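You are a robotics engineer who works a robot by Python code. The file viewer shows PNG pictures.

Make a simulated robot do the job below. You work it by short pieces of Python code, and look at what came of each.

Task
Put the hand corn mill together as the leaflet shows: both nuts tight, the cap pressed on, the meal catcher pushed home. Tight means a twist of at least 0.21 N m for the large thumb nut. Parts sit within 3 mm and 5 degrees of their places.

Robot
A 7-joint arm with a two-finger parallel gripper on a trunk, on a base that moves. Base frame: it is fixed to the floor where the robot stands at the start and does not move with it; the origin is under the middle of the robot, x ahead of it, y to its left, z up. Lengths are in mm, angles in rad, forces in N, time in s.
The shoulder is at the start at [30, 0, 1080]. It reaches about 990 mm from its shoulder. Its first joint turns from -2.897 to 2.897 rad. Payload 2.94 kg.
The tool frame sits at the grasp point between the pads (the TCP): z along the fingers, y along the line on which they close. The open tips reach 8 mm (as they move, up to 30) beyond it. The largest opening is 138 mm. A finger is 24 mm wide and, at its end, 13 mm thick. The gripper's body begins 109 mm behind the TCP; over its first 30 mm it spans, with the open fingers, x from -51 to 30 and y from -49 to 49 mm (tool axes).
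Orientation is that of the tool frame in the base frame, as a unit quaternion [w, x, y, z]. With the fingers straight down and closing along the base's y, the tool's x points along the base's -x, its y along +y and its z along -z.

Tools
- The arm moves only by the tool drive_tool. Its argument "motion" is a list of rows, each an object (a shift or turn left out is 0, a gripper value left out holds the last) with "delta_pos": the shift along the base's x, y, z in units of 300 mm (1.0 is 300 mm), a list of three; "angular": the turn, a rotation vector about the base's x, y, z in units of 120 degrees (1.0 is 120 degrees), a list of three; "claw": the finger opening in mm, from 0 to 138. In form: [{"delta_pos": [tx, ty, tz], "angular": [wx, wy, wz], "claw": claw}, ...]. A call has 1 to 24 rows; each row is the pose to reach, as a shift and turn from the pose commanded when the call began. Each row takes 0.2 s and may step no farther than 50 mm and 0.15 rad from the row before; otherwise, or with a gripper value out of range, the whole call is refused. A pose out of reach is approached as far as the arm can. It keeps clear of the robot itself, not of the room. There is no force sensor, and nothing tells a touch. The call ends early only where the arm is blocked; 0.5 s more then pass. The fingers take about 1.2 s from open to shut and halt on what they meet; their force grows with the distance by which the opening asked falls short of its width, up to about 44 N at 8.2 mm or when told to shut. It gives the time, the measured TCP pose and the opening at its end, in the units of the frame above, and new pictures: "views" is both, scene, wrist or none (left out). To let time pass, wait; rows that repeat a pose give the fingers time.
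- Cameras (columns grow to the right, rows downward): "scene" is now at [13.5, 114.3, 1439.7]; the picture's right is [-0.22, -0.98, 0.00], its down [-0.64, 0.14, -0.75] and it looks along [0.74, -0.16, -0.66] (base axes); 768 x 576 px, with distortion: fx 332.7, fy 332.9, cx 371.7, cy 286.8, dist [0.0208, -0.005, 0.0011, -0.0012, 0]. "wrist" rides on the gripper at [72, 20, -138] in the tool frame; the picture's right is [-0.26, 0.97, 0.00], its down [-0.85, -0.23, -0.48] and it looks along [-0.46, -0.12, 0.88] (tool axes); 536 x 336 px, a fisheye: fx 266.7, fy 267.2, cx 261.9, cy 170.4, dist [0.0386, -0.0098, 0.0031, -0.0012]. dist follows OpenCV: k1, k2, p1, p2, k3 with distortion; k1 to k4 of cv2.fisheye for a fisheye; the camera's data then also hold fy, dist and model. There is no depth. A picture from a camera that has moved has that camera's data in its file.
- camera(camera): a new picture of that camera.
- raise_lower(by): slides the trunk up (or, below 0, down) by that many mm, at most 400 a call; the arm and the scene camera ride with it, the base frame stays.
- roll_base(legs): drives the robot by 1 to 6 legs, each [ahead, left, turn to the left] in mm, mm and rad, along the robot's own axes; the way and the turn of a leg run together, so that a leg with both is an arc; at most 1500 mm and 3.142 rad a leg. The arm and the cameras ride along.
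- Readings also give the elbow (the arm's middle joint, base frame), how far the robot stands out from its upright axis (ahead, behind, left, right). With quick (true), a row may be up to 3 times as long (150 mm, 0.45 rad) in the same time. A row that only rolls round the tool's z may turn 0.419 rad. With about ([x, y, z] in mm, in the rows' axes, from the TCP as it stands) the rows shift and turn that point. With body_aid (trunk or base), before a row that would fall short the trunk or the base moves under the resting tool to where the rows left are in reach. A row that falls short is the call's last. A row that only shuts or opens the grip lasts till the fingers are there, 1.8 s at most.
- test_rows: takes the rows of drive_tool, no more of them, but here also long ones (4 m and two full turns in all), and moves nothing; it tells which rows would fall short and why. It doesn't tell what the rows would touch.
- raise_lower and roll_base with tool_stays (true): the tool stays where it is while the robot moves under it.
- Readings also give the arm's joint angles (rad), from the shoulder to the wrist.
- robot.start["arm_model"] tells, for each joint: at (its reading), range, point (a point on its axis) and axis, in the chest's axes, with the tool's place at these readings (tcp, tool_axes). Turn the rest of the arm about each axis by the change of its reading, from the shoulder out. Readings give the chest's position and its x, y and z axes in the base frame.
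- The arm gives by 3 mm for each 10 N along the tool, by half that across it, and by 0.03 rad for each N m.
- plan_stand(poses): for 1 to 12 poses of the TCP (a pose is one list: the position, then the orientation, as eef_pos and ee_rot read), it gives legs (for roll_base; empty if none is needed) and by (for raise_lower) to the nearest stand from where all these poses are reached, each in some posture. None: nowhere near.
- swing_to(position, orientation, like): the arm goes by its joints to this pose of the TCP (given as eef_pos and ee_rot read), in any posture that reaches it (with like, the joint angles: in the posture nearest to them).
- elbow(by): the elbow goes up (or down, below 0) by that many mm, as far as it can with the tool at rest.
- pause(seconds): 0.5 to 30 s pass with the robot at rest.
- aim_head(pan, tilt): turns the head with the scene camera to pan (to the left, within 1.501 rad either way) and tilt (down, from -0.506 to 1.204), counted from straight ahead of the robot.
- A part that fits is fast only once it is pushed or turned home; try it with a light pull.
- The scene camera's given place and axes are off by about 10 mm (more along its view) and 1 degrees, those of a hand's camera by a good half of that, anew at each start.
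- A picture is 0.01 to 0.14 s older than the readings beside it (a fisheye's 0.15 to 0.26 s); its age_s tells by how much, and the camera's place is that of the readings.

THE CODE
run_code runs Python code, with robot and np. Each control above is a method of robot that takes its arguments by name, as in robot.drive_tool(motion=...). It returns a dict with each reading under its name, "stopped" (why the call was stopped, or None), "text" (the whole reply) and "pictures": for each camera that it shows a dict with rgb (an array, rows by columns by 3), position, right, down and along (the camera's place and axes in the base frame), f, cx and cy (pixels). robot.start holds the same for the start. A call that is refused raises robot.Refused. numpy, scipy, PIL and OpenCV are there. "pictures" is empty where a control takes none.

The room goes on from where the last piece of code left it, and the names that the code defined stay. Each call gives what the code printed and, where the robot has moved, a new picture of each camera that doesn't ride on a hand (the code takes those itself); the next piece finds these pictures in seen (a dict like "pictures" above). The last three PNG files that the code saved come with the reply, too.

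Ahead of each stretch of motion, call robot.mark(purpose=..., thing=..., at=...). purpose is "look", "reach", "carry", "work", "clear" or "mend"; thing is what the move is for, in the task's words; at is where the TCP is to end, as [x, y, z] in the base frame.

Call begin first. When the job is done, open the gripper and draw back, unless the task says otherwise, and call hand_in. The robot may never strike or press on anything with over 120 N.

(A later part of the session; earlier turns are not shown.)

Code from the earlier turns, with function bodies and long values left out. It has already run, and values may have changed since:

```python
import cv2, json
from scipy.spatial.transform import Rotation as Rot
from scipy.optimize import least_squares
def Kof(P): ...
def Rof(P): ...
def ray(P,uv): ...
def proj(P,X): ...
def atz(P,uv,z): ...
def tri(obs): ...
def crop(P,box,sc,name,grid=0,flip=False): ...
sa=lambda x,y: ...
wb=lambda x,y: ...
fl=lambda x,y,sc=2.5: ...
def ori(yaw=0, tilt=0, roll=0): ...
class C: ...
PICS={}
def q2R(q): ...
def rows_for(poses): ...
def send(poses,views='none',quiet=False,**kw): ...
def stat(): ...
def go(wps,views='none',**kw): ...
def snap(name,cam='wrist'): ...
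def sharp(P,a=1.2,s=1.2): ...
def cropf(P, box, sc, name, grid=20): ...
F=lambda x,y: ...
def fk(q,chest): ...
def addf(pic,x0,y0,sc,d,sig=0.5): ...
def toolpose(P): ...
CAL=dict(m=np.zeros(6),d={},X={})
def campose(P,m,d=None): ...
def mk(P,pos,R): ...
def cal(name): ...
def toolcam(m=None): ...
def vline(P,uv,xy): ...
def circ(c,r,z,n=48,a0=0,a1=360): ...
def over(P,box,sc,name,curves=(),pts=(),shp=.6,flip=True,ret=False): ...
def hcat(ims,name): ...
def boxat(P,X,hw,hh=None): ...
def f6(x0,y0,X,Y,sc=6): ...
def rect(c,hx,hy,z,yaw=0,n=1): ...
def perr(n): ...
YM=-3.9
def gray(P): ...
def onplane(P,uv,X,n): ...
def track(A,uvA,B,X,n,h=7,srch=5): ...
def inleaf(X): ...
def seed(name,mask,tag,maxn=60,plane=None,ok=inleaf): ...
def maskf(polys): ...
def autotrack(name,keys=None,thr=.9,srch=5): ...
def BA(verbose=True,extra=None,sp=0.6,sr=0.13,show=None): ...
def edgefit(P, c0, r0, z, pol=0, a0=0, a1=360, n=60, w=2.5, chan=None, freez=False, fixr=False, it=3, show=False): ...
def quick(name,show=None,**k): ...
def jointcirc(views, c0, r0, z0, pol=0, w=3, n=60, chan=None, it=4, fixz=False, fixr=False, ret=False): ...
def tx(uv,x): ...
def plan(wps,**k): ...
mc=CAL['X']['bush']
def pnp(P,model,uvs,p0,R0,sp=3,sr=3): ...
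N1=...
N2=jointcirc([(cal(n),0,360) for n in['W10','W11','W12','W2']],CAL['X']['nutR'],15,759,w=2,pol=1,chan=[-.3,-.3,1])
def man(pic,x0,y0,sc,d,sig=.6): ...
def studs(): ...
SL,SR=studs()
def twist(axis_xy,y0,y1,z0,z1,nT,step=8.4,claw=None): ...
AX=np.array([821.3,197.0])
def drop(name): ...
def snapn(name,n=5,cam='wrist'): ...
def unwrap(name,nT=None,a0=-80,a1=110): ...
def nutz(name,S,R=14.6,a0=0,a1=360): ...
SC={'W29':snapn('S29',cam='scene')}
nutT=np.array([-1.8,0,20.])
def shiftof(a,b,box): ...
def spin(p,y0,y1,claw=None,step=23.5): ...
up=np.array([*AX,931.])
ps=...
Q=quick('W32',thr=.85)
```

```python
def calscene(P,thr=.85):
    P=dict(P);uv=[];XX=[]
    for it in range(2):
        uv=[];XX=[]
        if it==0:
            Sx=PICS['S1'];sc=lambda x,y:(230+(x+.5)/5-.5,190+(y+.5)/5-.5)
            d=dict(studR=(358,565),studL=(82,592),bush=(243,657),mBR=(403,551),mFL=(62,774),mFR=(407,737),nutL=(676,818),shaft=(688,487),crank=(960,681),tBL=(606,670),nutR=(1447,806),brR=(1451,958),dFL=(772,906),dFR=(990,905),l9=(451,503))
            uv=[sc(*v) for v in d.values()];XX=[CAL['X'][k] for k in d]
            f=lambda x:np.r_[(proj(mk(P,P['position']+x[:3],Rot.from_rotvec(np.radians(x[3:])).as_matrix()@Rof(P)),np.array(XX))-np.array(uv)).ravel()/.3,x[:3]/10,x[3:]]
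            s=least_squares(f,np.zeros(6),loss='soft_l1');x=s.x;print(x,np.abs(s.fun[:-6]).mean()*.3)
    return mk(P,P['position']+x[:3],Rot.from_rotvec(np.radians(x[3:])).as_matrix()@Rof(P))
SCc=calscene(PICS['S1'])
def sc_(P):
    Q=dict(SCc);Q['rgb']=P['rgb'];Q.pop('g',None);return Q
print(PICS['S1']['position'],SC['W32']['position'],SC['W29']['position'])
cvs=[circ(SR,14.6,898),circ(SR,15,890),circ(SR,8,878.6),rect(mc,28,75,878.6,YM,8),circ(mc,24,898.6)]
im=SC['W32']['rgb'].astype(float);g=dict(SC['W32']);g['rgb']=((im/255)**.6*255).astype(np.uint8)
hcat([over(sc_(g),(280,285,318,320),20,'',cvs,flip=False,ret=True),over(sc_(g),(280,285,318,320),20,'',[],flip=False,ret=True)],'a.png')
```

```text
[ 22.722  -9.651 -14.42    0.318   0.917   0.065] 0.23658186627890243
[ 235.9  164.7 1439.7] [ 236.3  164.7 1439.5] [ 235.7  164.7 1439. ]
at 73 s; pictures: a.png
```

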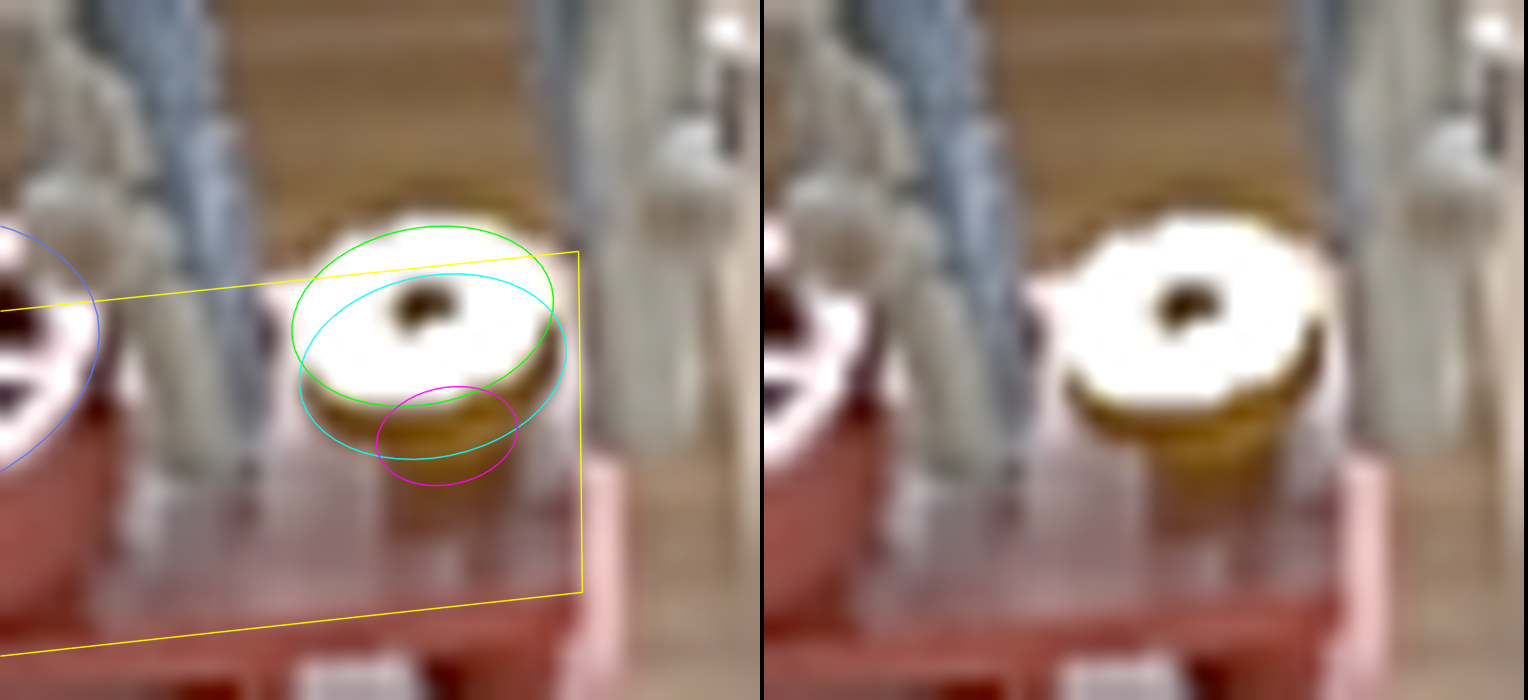

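```python
hc=CAL['X']['hold']
HT=jointcirc([(cal(n),0,360) for n in['W23','W26','W30','W19','W20','W29']],hc,15.5,769.3,w=1.5,pol=0);print(HT)
hcat([over(cal(n),boxat(cal(n),[hc[0],hc[1],757],26),10,'',[circ(HT,HT[3],HT[2]),circ(HT,HT[3],746),circ(HT,HT[3],741)],ret=True,shp=.4) for n in['W30','W26','W29']],'a.png')
def gam(Q,g=.55):
    Q=dict(Q);Q['rgb']=((Q['rgb']/255.)**g*255).astype(np.uint8);return Q
hcat([over(gam(cal(n)),boxat(cal(n),[N[0],N[1],752],hw),sc,'',[circ(N,15,760),circ(N,8,746),circ(N,8,741)],ret=True,shp=.4) for n,N,hw,sc in[('W2',N2,16,16),('W21',N1,22,12),('W14',N1,22,12),('W0',N1,16,16)] if boxat(cal(n),[N[0],N[1],752],hw)[2]<545],'b.png')
print(tri([(cal('W17'),f6(0,0,411,431,3)),(cal('W26'),f6(30,110,283,838))]),tri([(cal('W26'),f6(30,110,606,808)),(cal('W30'),f6(0,0,477,468,3))]))
```

```text
[805.457  46.342 769.095  16.111   0.376 358.   ]
(array([745.569, -77.124, 744.875]), array([0.382, 0.312])) (array([768.781,  18.931, 755.384]), array([0.763, 0.717]))
at 73 s; pictures: a.png
```

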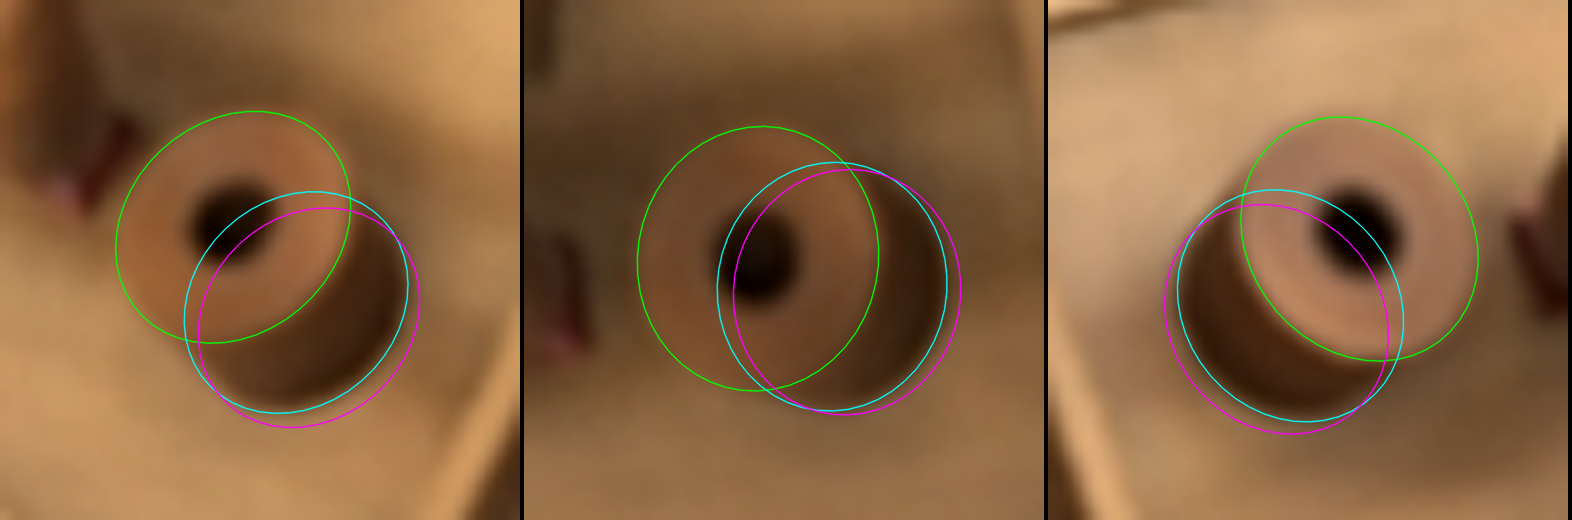

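```python
p=np.array([821.3,196.4,915.8])
send([(p,C.R,25.5)],quiet=True)
p2=p+[0,0,-2]
send([(p2,C.R,None)]+spin(p2,172,-4,step=17))
Q=quick('W33',srch=7);SC['W33']=snapn('S33',cam='scene');print(CAL['d']['W33'])
for n in['W29','W33']: print(n,*nutz(n,SR))
hcat([over(cal(n),(226,135,316,225),8,'',[circ(SR,3.2,SR[2])],ret=True,shp=1) for n in['W29','W33']],'b.png')
hcat([over(SC[n],(270,280,320,320),14,'',flip=False,ret=True) for n in['W29','W33']],'a.png')
```

```text
t 76.8 cmd [821.3 196.4 913.8] meas-cmd [-1.2  1.3  1.1] rot err(deg) [ 0.111 -0.119 -0.128] grip 30.2 q [-0.393, 0.731, -0.227, 1.356, 0.176, 1.07, 0.209] chestz 1079.7
tracked 2 W33 tool [820.7 197.1 915.4] true-cmd [-0.6  0.7  1.6] rot [ 0.1  -0.11 -0.09]
[ 0.093 -0.228  0.058 -0.035 -0.011  0.03 ]
W29 [823.119 197.046 896.524  14.559   0.112  92.   ] [821.624 197.502 899.547] [-2.399 -0.117 20.011] (np.float64(271.1969413663941), np.float64(173.16363998813034))
W33 [822.894 196.797 895.37   14.638   0.111  92.   ] [821.551 197.242 898.134] [-2.138 -0.148 20.004] (np.float64(271.34266157564076), np.float64(173.48371368107345))
at 77 s; pictures: scene, b.png, a.png
```

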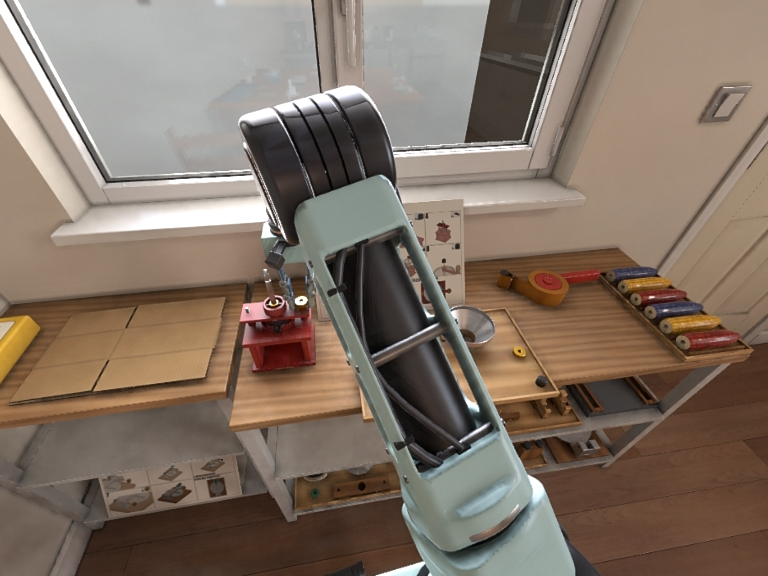

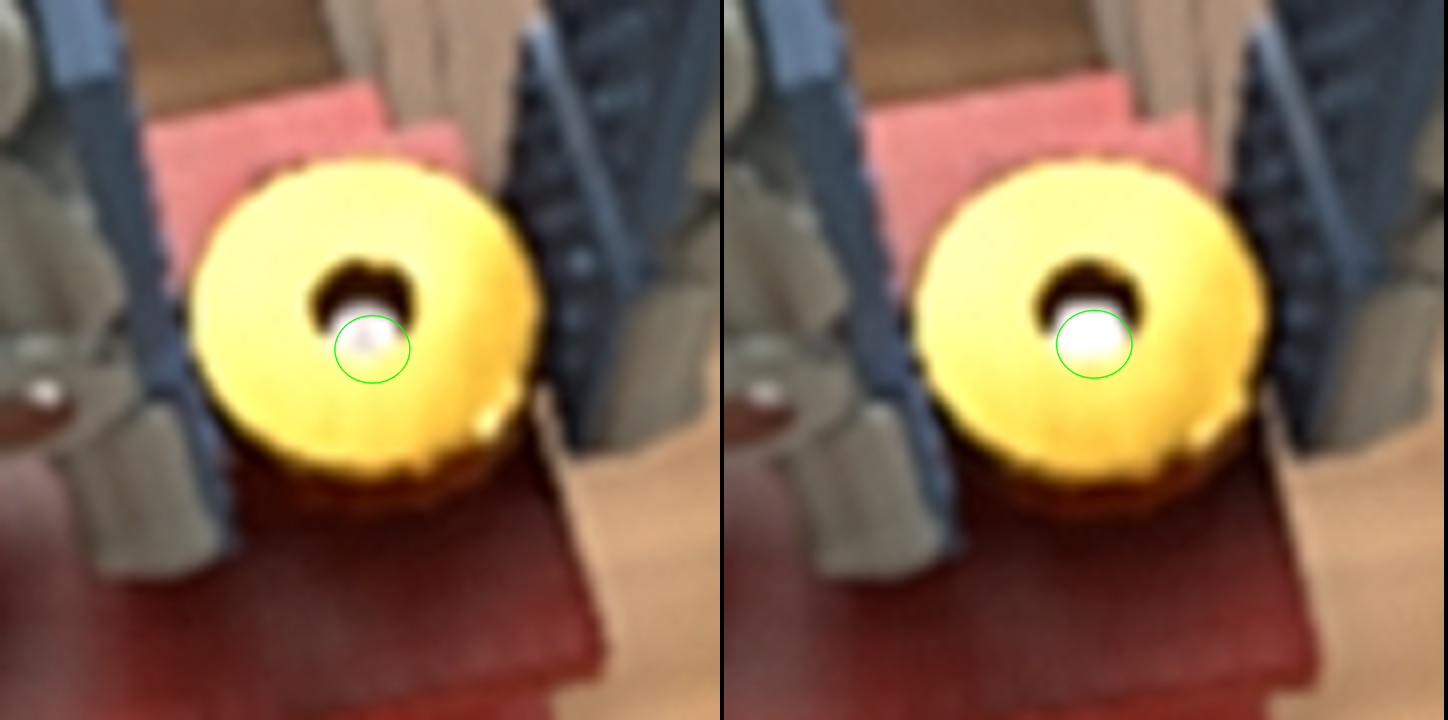

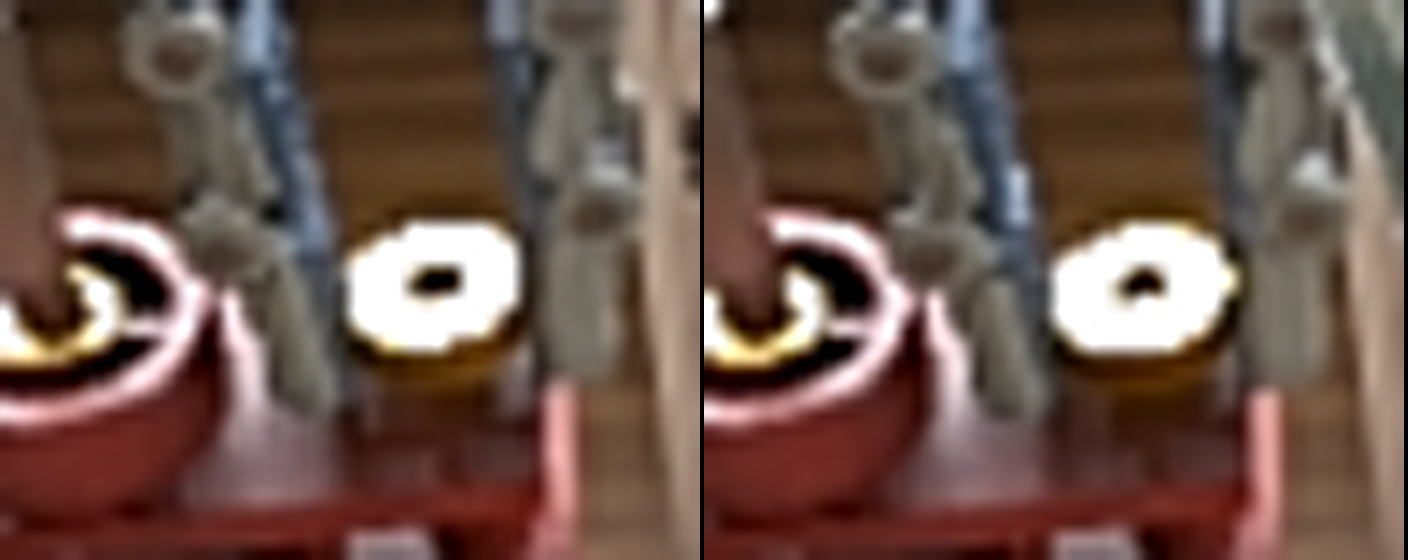

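```python
for n in['W29','W30','W33']: drop(n)
def lag(): return np.degrees((q2R(C.last['ee_rot'])*C.R.inv()).as_rotvec())[2]
def spin(p,y0,y1,claw=None,step=23.5,last=.45):
    n=int(np.ceil(abs(y1-y0)/step+1.3-last));w=np.ones(n);w[0]=.7;w[-1]=last;s=np.cumsum(w)/w.sum()
    return [(np.array(p,float),ori(y0+(y1-y0)*t),claw) for t in s]
YA,YB=186,-166
def rewind(ax,z,y0,y1=YA):
    up=np.array([*ax,z+15.])
    return send([(np.array([*ax,z]),C.R,36),(up,C.R,None)]+spin(up,y0,y1,last=.7)+[(np.array([*ax,z+4]),ori(y1),None),(np.array([*ax,z]),ori(y1),None)],quiet=True)
def stroke(ax,z,y0,y1,claw,dz=1.5,step=21):
    p=np.array([*ax,z]);p2=p-[0,0,dz]
    return send([(p,C.R,claw),(p2,C.R,None)]+spin(p2,y0,y1,step=step))
send(spin(C.p,-4,YB,step=21));print('lag',lag())
AX=np.array([821.4,196.6])
rewind(AX,915.,YB);stat()
Q=quick('W34',thr=.85);SC['W34']=snapn('S34',cam='scene');print(CAL['d']['W34'])
for n in['W32','W34']: print(n,*nutz(n,SR))
hcat([over(cal(n),(226,135,316,225),8,'',[circ(SR,3.2,SR[2])],ret=True,shp=1) for n in['W32','W34']],'b.png')
hcat([over(SC[n],(270,280,320,320),14,'',flip=False,ret=True) for n in['W32','W34']],'a.png')
```

```text
t 78.9 cmd [821.3 196.4 913.8] meas-cmd [-1.1  1.6  0.6] rot err(deg) [ 0.142 -0.213 -0.105] grip 30.2 q [-0.728, 0.874, -0.817, 1.356, 0.653, 1.183, 2.747] chestz 1081.3
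lag -0.10517850952885628
t 83.3 cmd [821.4 196.6 915. ] meas-cmd [-0.4 -0.1 -0.5] rot err(deg) [ 0.235 -0.102 -0.041] grip 36.1 q [0.052, 0.775, 0.496, 1.356, -0.38, 1.101, -2.754] chestz 1081.1
tracked 19 W34 tool [821.3 195.7 915.1] true-cmd [-0.1 -0.9  0.1] rot [-0.06 -0.08 -0.05]
[ 0.418 -0.807  0.1   -0.289  0.031 -0.078]
W32 [819.754 197.207 896.7    14.284   0.205  91.   ] [821.311 196.592 899.999] [-2.041  0.778 20.001] (np.float64(270.05612519564653), np.float64(173.8940090105454))
W34 [820.171 196.319 895.09   15.083   0.197  92.   ] [821.33  196.133 897.424] [-1.056 -0.786 19.998] (np.float64(272.69548914984813), np.float64(174.6164090046842))
at 83 s; pictures: scene, b.png, a.png
```

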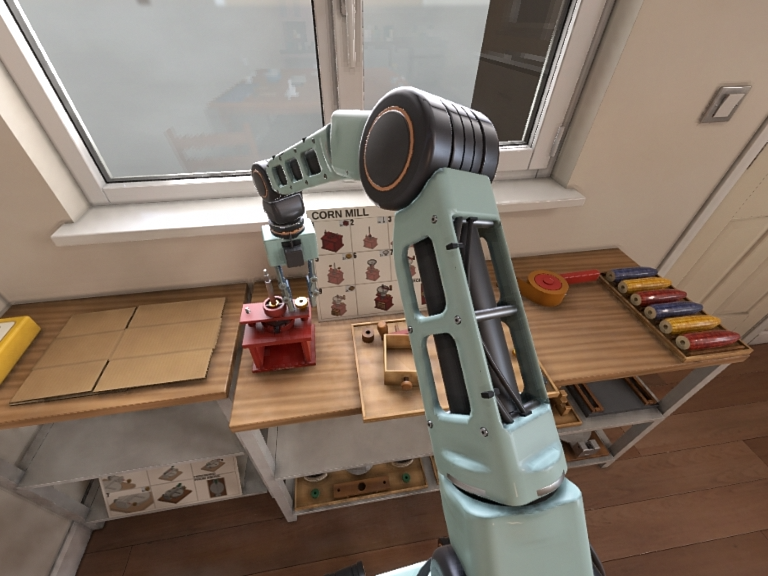

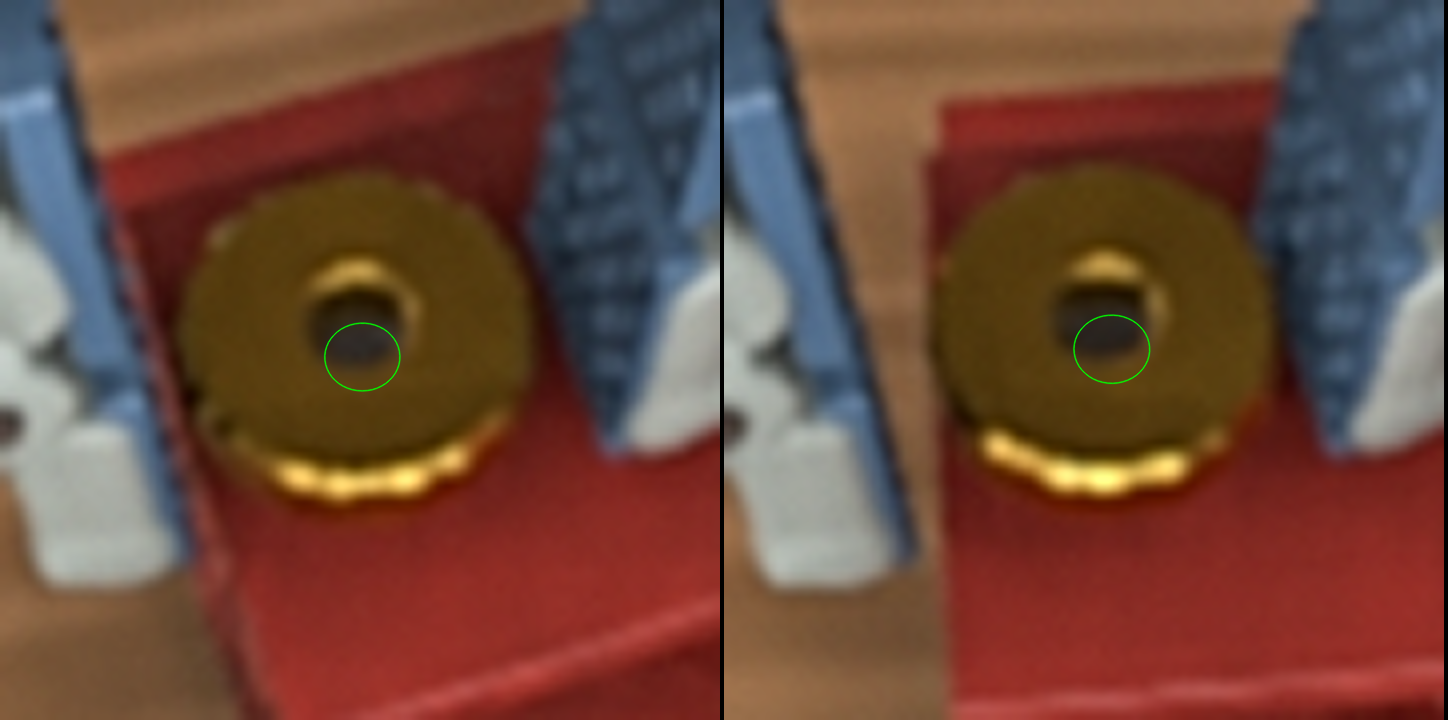

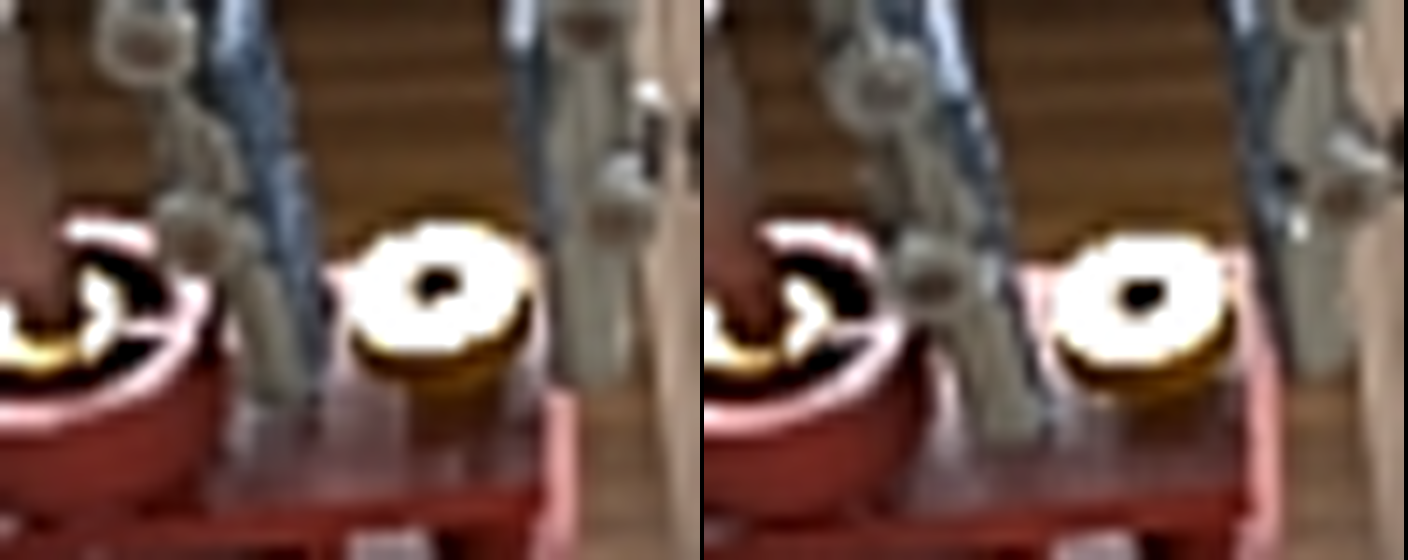

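```python
AX=np.array([821.4,196.8])
stroke(AX,914.8,YA,YB,28.2,dz=1.3);print('lag',lag())
def look_nut(name,prev,S):
    Q=quick(name,thr=.85);SC[name]=snapn('S'+name,cam='scene')
    for n in[prev,name]: print(n,*nutz(n,S))
    hcat([over(cal(n),(226,135,316,225),8,'',[circ(S,3.2,S[2])],ret=True,shp=1) for n in[prev,name]],'b.png')
    u,v=proj(SCc,S[:3])
    hcat([over(SC[n],(u-25,v-20,u+25,v+20),14,'',flip=False,ret=True) for n in[prev,name]],'a.png')
if lag()<.35:
    rewind(AX,913.8,YB);stat();look_nut('W35','W34',SR)
```

```text
t 88.0 cmd [821.4 196.8 913.5] meas-cmd [-1.2  0.4  0.5] rot err(deg) [-0.014  0.114 -0.219] grip 29.4 q [-0.735, 0.883, -0.831, 1.353, 0.661, 1.192, 2.747] chestz 1079.2
lag -0.218903283187103
t 92.6 cmd [821.4 196.8 913.8] meas-cmd [0.  0.1 0.8] rot err(deg) [-0.    -0.    -0.041] grip 35.4 q [0.033, 0.771, 0.468, 1.351, -0.361, 1.103, -2.765] chestz 1078.1
tracked 18 W35 tool [821.7 196.6 914.9] true-cmd [ 0.3 -0.2  1.1] rot [-0.1  -0.04  0.09]
W34 [820.223 196.292 895.026  15.076   0.205  92.   ] [821.327 196.115 897.25 ] [-1.046 -0.796 19.998] (np.float64(272.6771658181179), np.float64(174.63114759004748))
W35 [820.185 196.308 894.903  14.11    0.249  90.   ] [821.346 196.142 897.224] [-1.55   0.073 19.999] (np.float64(271.22512040053584), np.float64(174.28452819637909))
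at 93 s; pictures: scene, b.png, a.png
```

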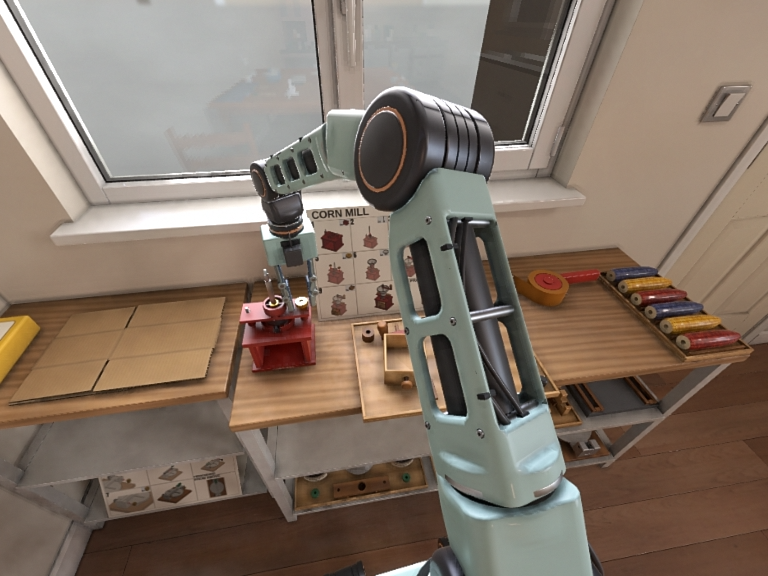

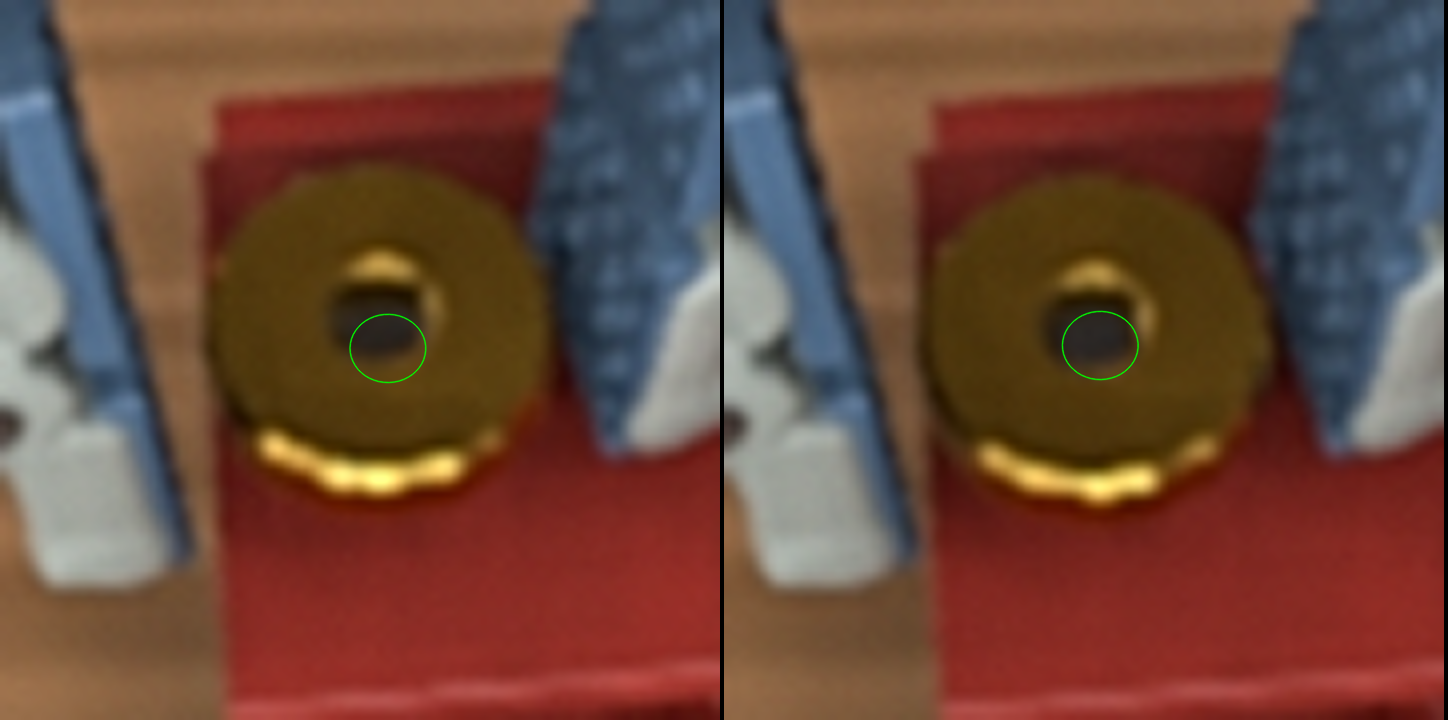

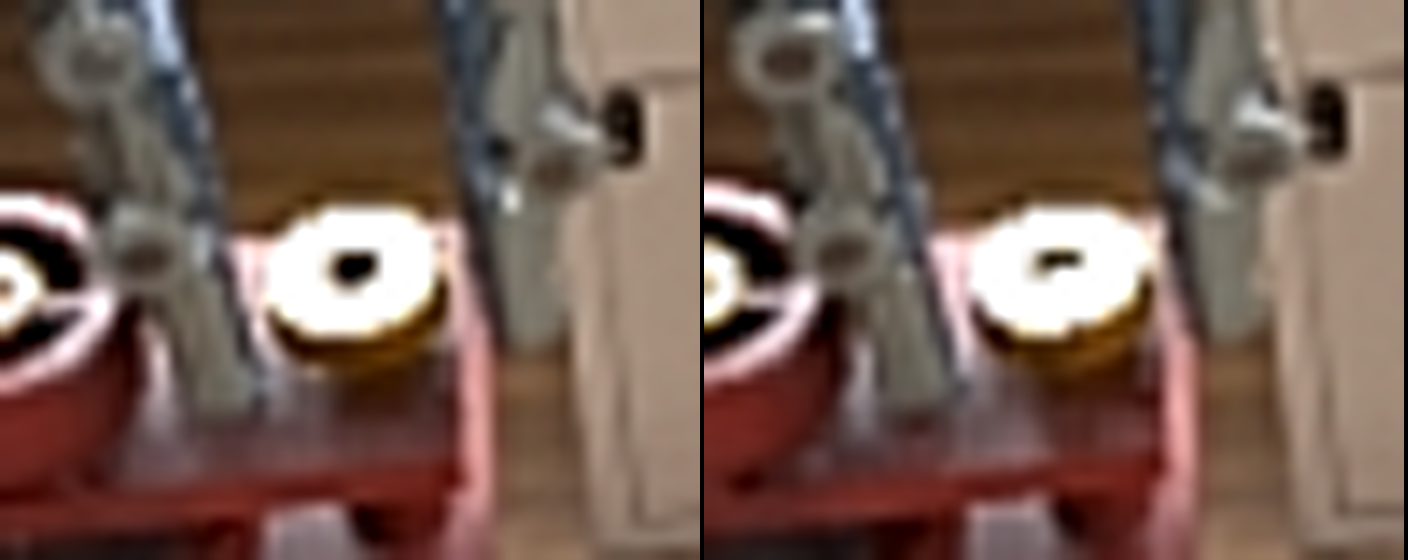

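```python
stroke(AX,913.6,YA,YB,28.2,dz=1.3);print('lag',lag())
if lag()<.3:
    rewind(AX,912.3,YB);stat();look_nut('W36','W35',SR)
```

```text
t 97.2 cmd [821.4 196.8 912.3] meas-cmd [-1.1  0.3 -1.1] rot err(deg) [ 0.213  0.142 -0.105] grip 29.7 q [-0.747, 0.899, -0.859, 1.353, 0.693, 1.201, 2.726] chestz 1080.5
lag -0.10517850952885628
t 101.8 cmd [821.4 196.8 912.3] meas-cmd [ 0.3 -0.2  0.7] rot err(deg) [ 0.12  -0.108  0.074] grip 36.3 q [0.005, 0.763, 0.415, 1.353, -0.318, 1.089, -2.794] chestz 1078.5
tracked 17 W36 tool [822.2 196.2 913.6] true-cmd [ 0.8 -0.6  1.3] rot [ 0.16 -0.1   0.19]
W35 [820.175 196.281 894.865  14.114   0.291  90.   ] [821.342 196.114 897.198] [-1.531  0.072 19.999] (np.float64(271.21410199632567), np.float64(174.29561060539453))
W36 [820.955 196.421 893.571  15.005   0.192  91.   ] [821.368 196.356 894.401] [-1.269 -0.293 19.998] (np.float64(271.8429794747808), np.float64(174.50559039280546))
at 102 s; pictures: scene, b.png, a.png
```

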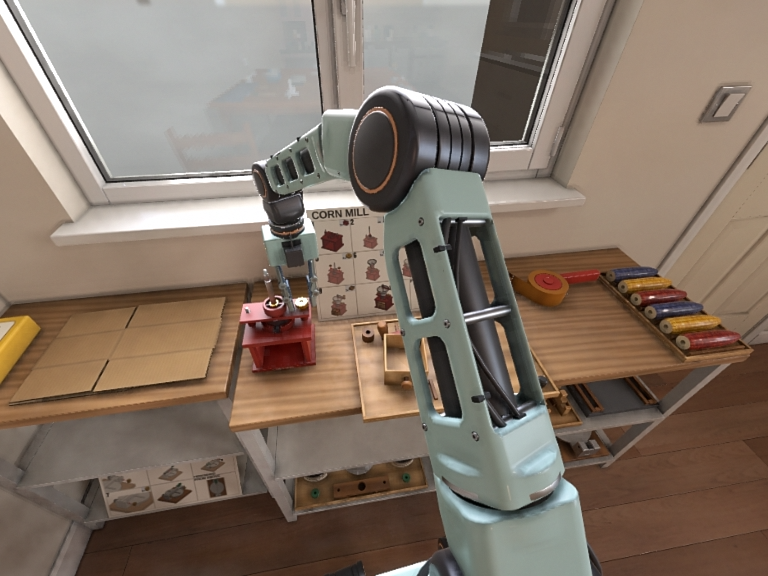

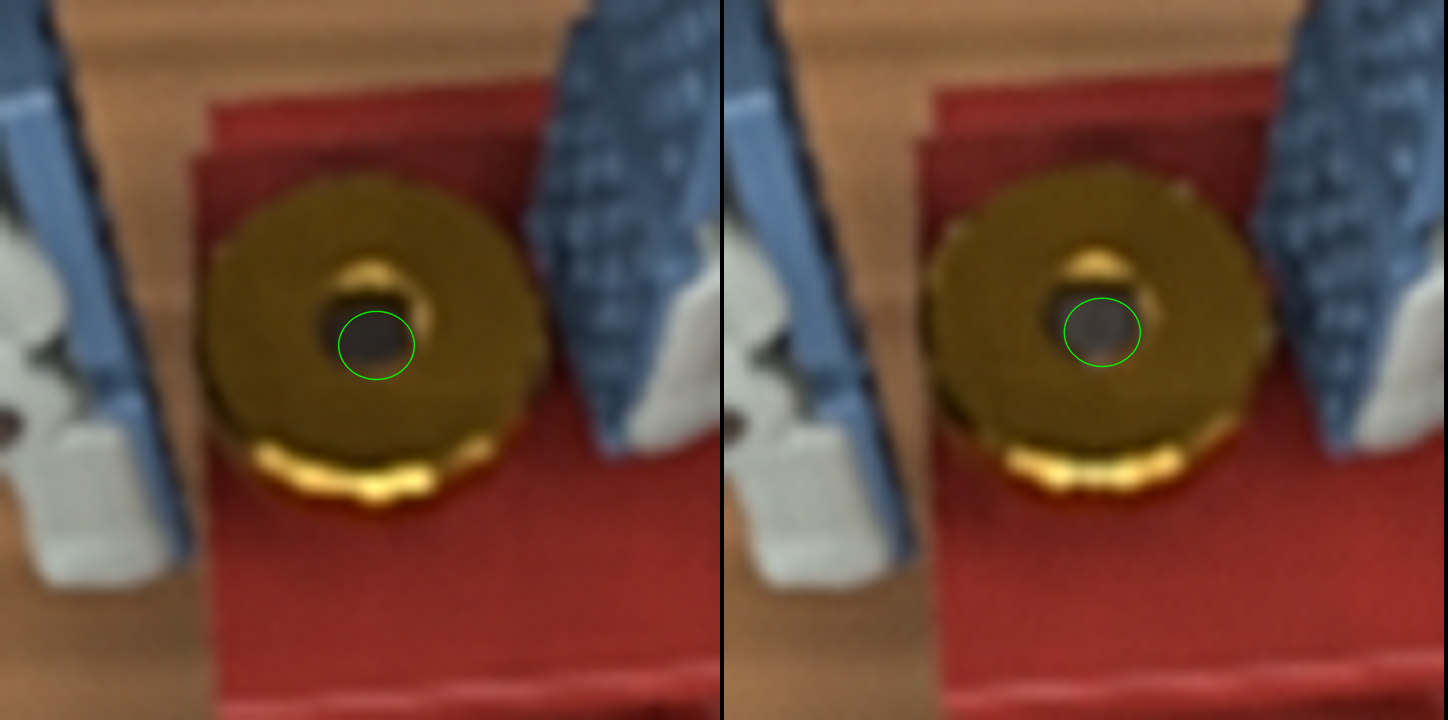

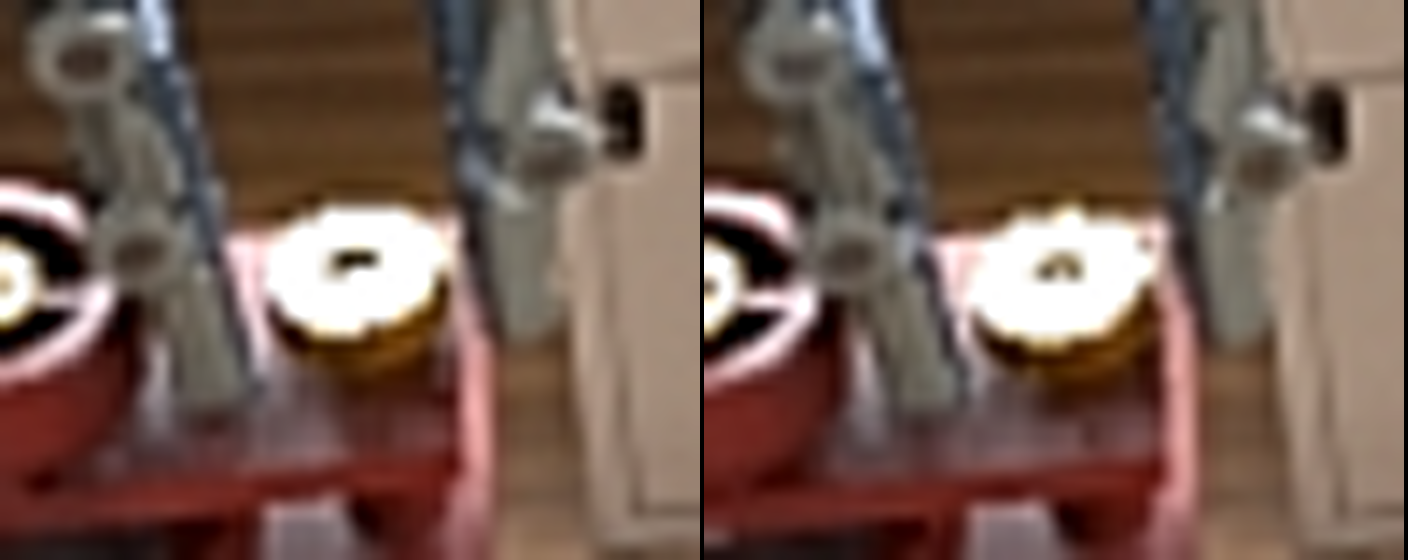

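```python
stroke(AX,912.4,YA,10,28.0,dz=1.,step=21);print('lag',lag())
if lag()<.3:
    send(spin(C.p,10,YB,step=21));print('lag',lag())
Q=quick('W37',thr=.85)
over(Q,(0,0,536,336),3,'a.png',[rect(mc,60,75.2,838.6,YM,8),rect(mc,28,75,878.6,YM,8)],[SL[:3],SR[:3]])
```

```text
t 104.9 cmd [821.4 196.8 911.4] meas-cmd [-0.6 -0.3  0.4] rot err(deg) [0.228 0.02  0.098] grip 29.2 q [-0.408, 0.74, -0.255, 1.356, 0.201, 1.07, -0.052] chestz 1078.1
lag 0.09833280402396652
t 107.2 cmd [821.4 196.8 911.4] meas-cmd [-0.4 -0.2  0.8] rot err(deg) [ 0.028 -0.228  0.022] grip 30.1 q [-0.759, 0.906, -0.881, 1.354, 0.707, 1.204, 2.717] chestz 1078.3
lag 0.022499466622383214
tracked 8 W37 tool [823.3 197.4 912.4] true-cmd [1.9 0.6 1. ] rot [ 0.05 -0.36  0.44]
at 107 s; pictures: scene, a.png
```

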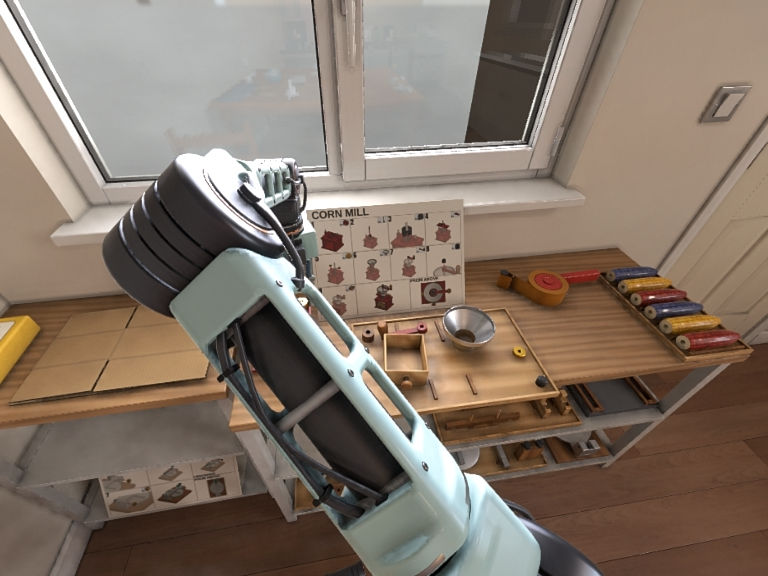

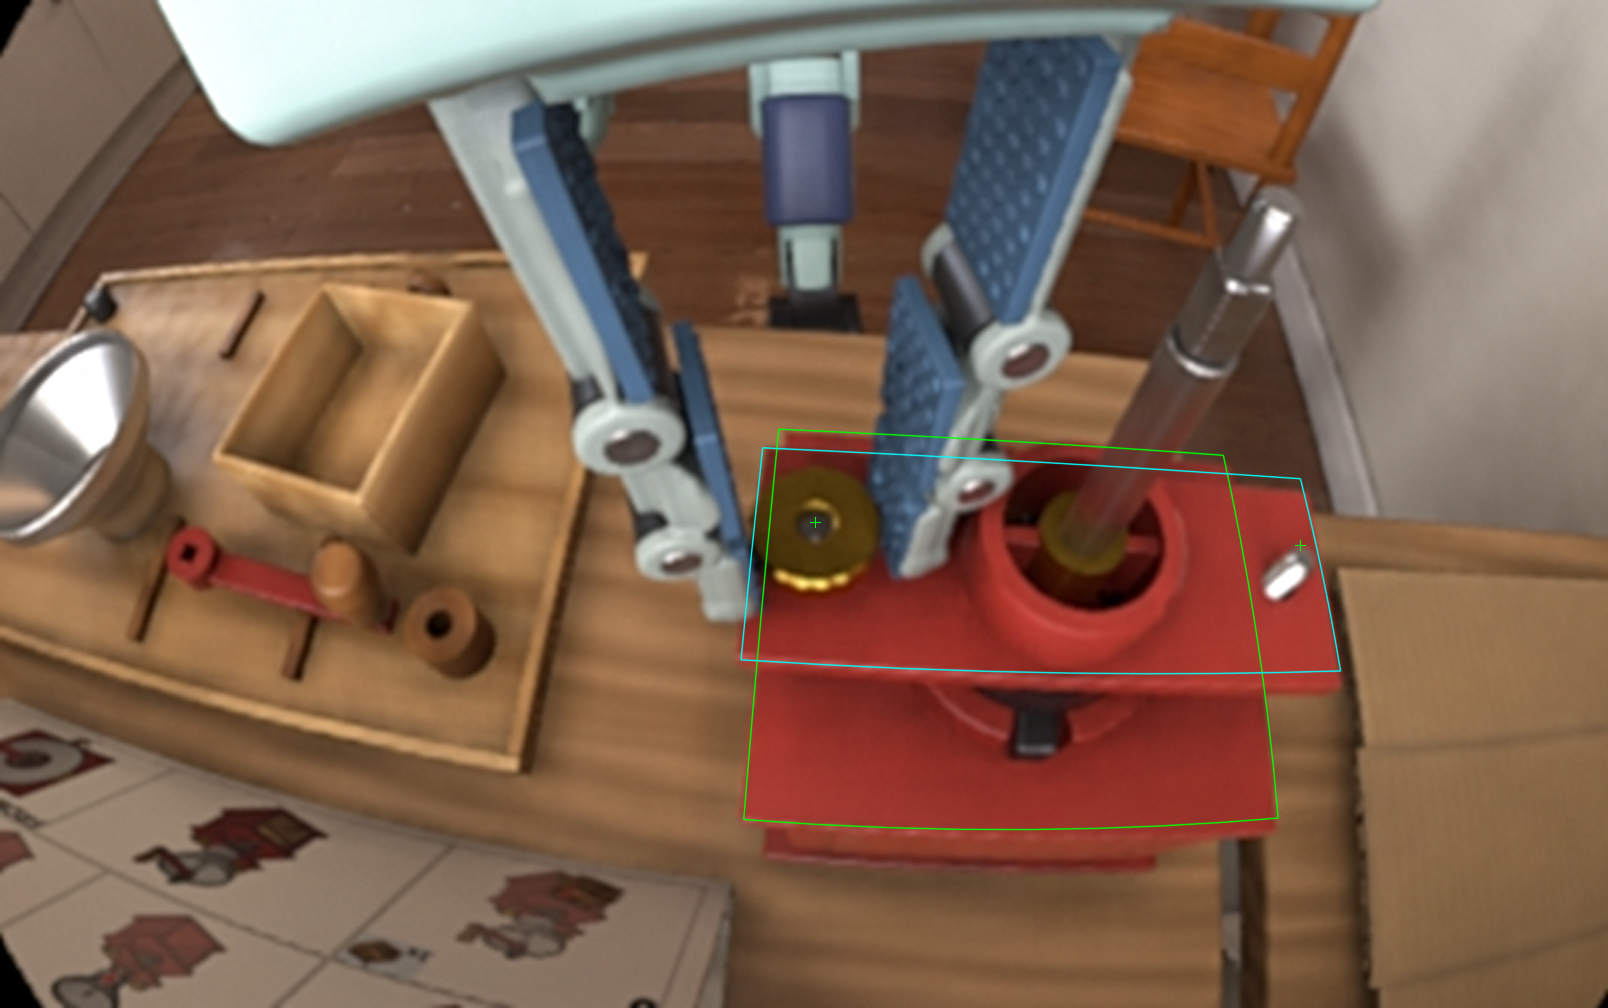

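```python
drop('W37')
rewind(AX,911.6,YB);stat();look_nut('W38','W36',SR)
over(cal('W38'),(0,0,536,336),3,'c.png',[rect(mc,60,75.2,838.6,YM,8),rect(mc,28,75,878.6,YM,8)],[SL[:3],SR[:3]])
```

```text
t 111.9 cmd [821.4 196.8 911.6] meas-cmd [ 0.5  0.7 -0.4] rot err(deg) [0.108 0.12  0.074] grip 36.2 q [-0.014, 0.764, 0.384, 1.347, -0.295, 1.086, -2.81] chestz 1080.3
tracked 16 W38 tool [822.4 196.6 911.6] true-cmd [ 1.  -0.2 -0. ] rot [0.15 0.03 0.19]
W36 [820.984 196.418 893.546  15.018   0.197  91.   ] [821.369 196.358 894.32 ] [-1.253 -0.259 19.998] (np.float64(271.8308388183833), np.float64(174.51769571840697))
W38 [819.929 196.594 891.574  15.133   0.284  90.   ] [821.375 196.376 894.419] [-2.488 -0.208 20.001] (np.float64(271.2794727066356), np.float64(172.94787290943572))
at 112 s; pictures: scene, b.png, a.png, c.png
```

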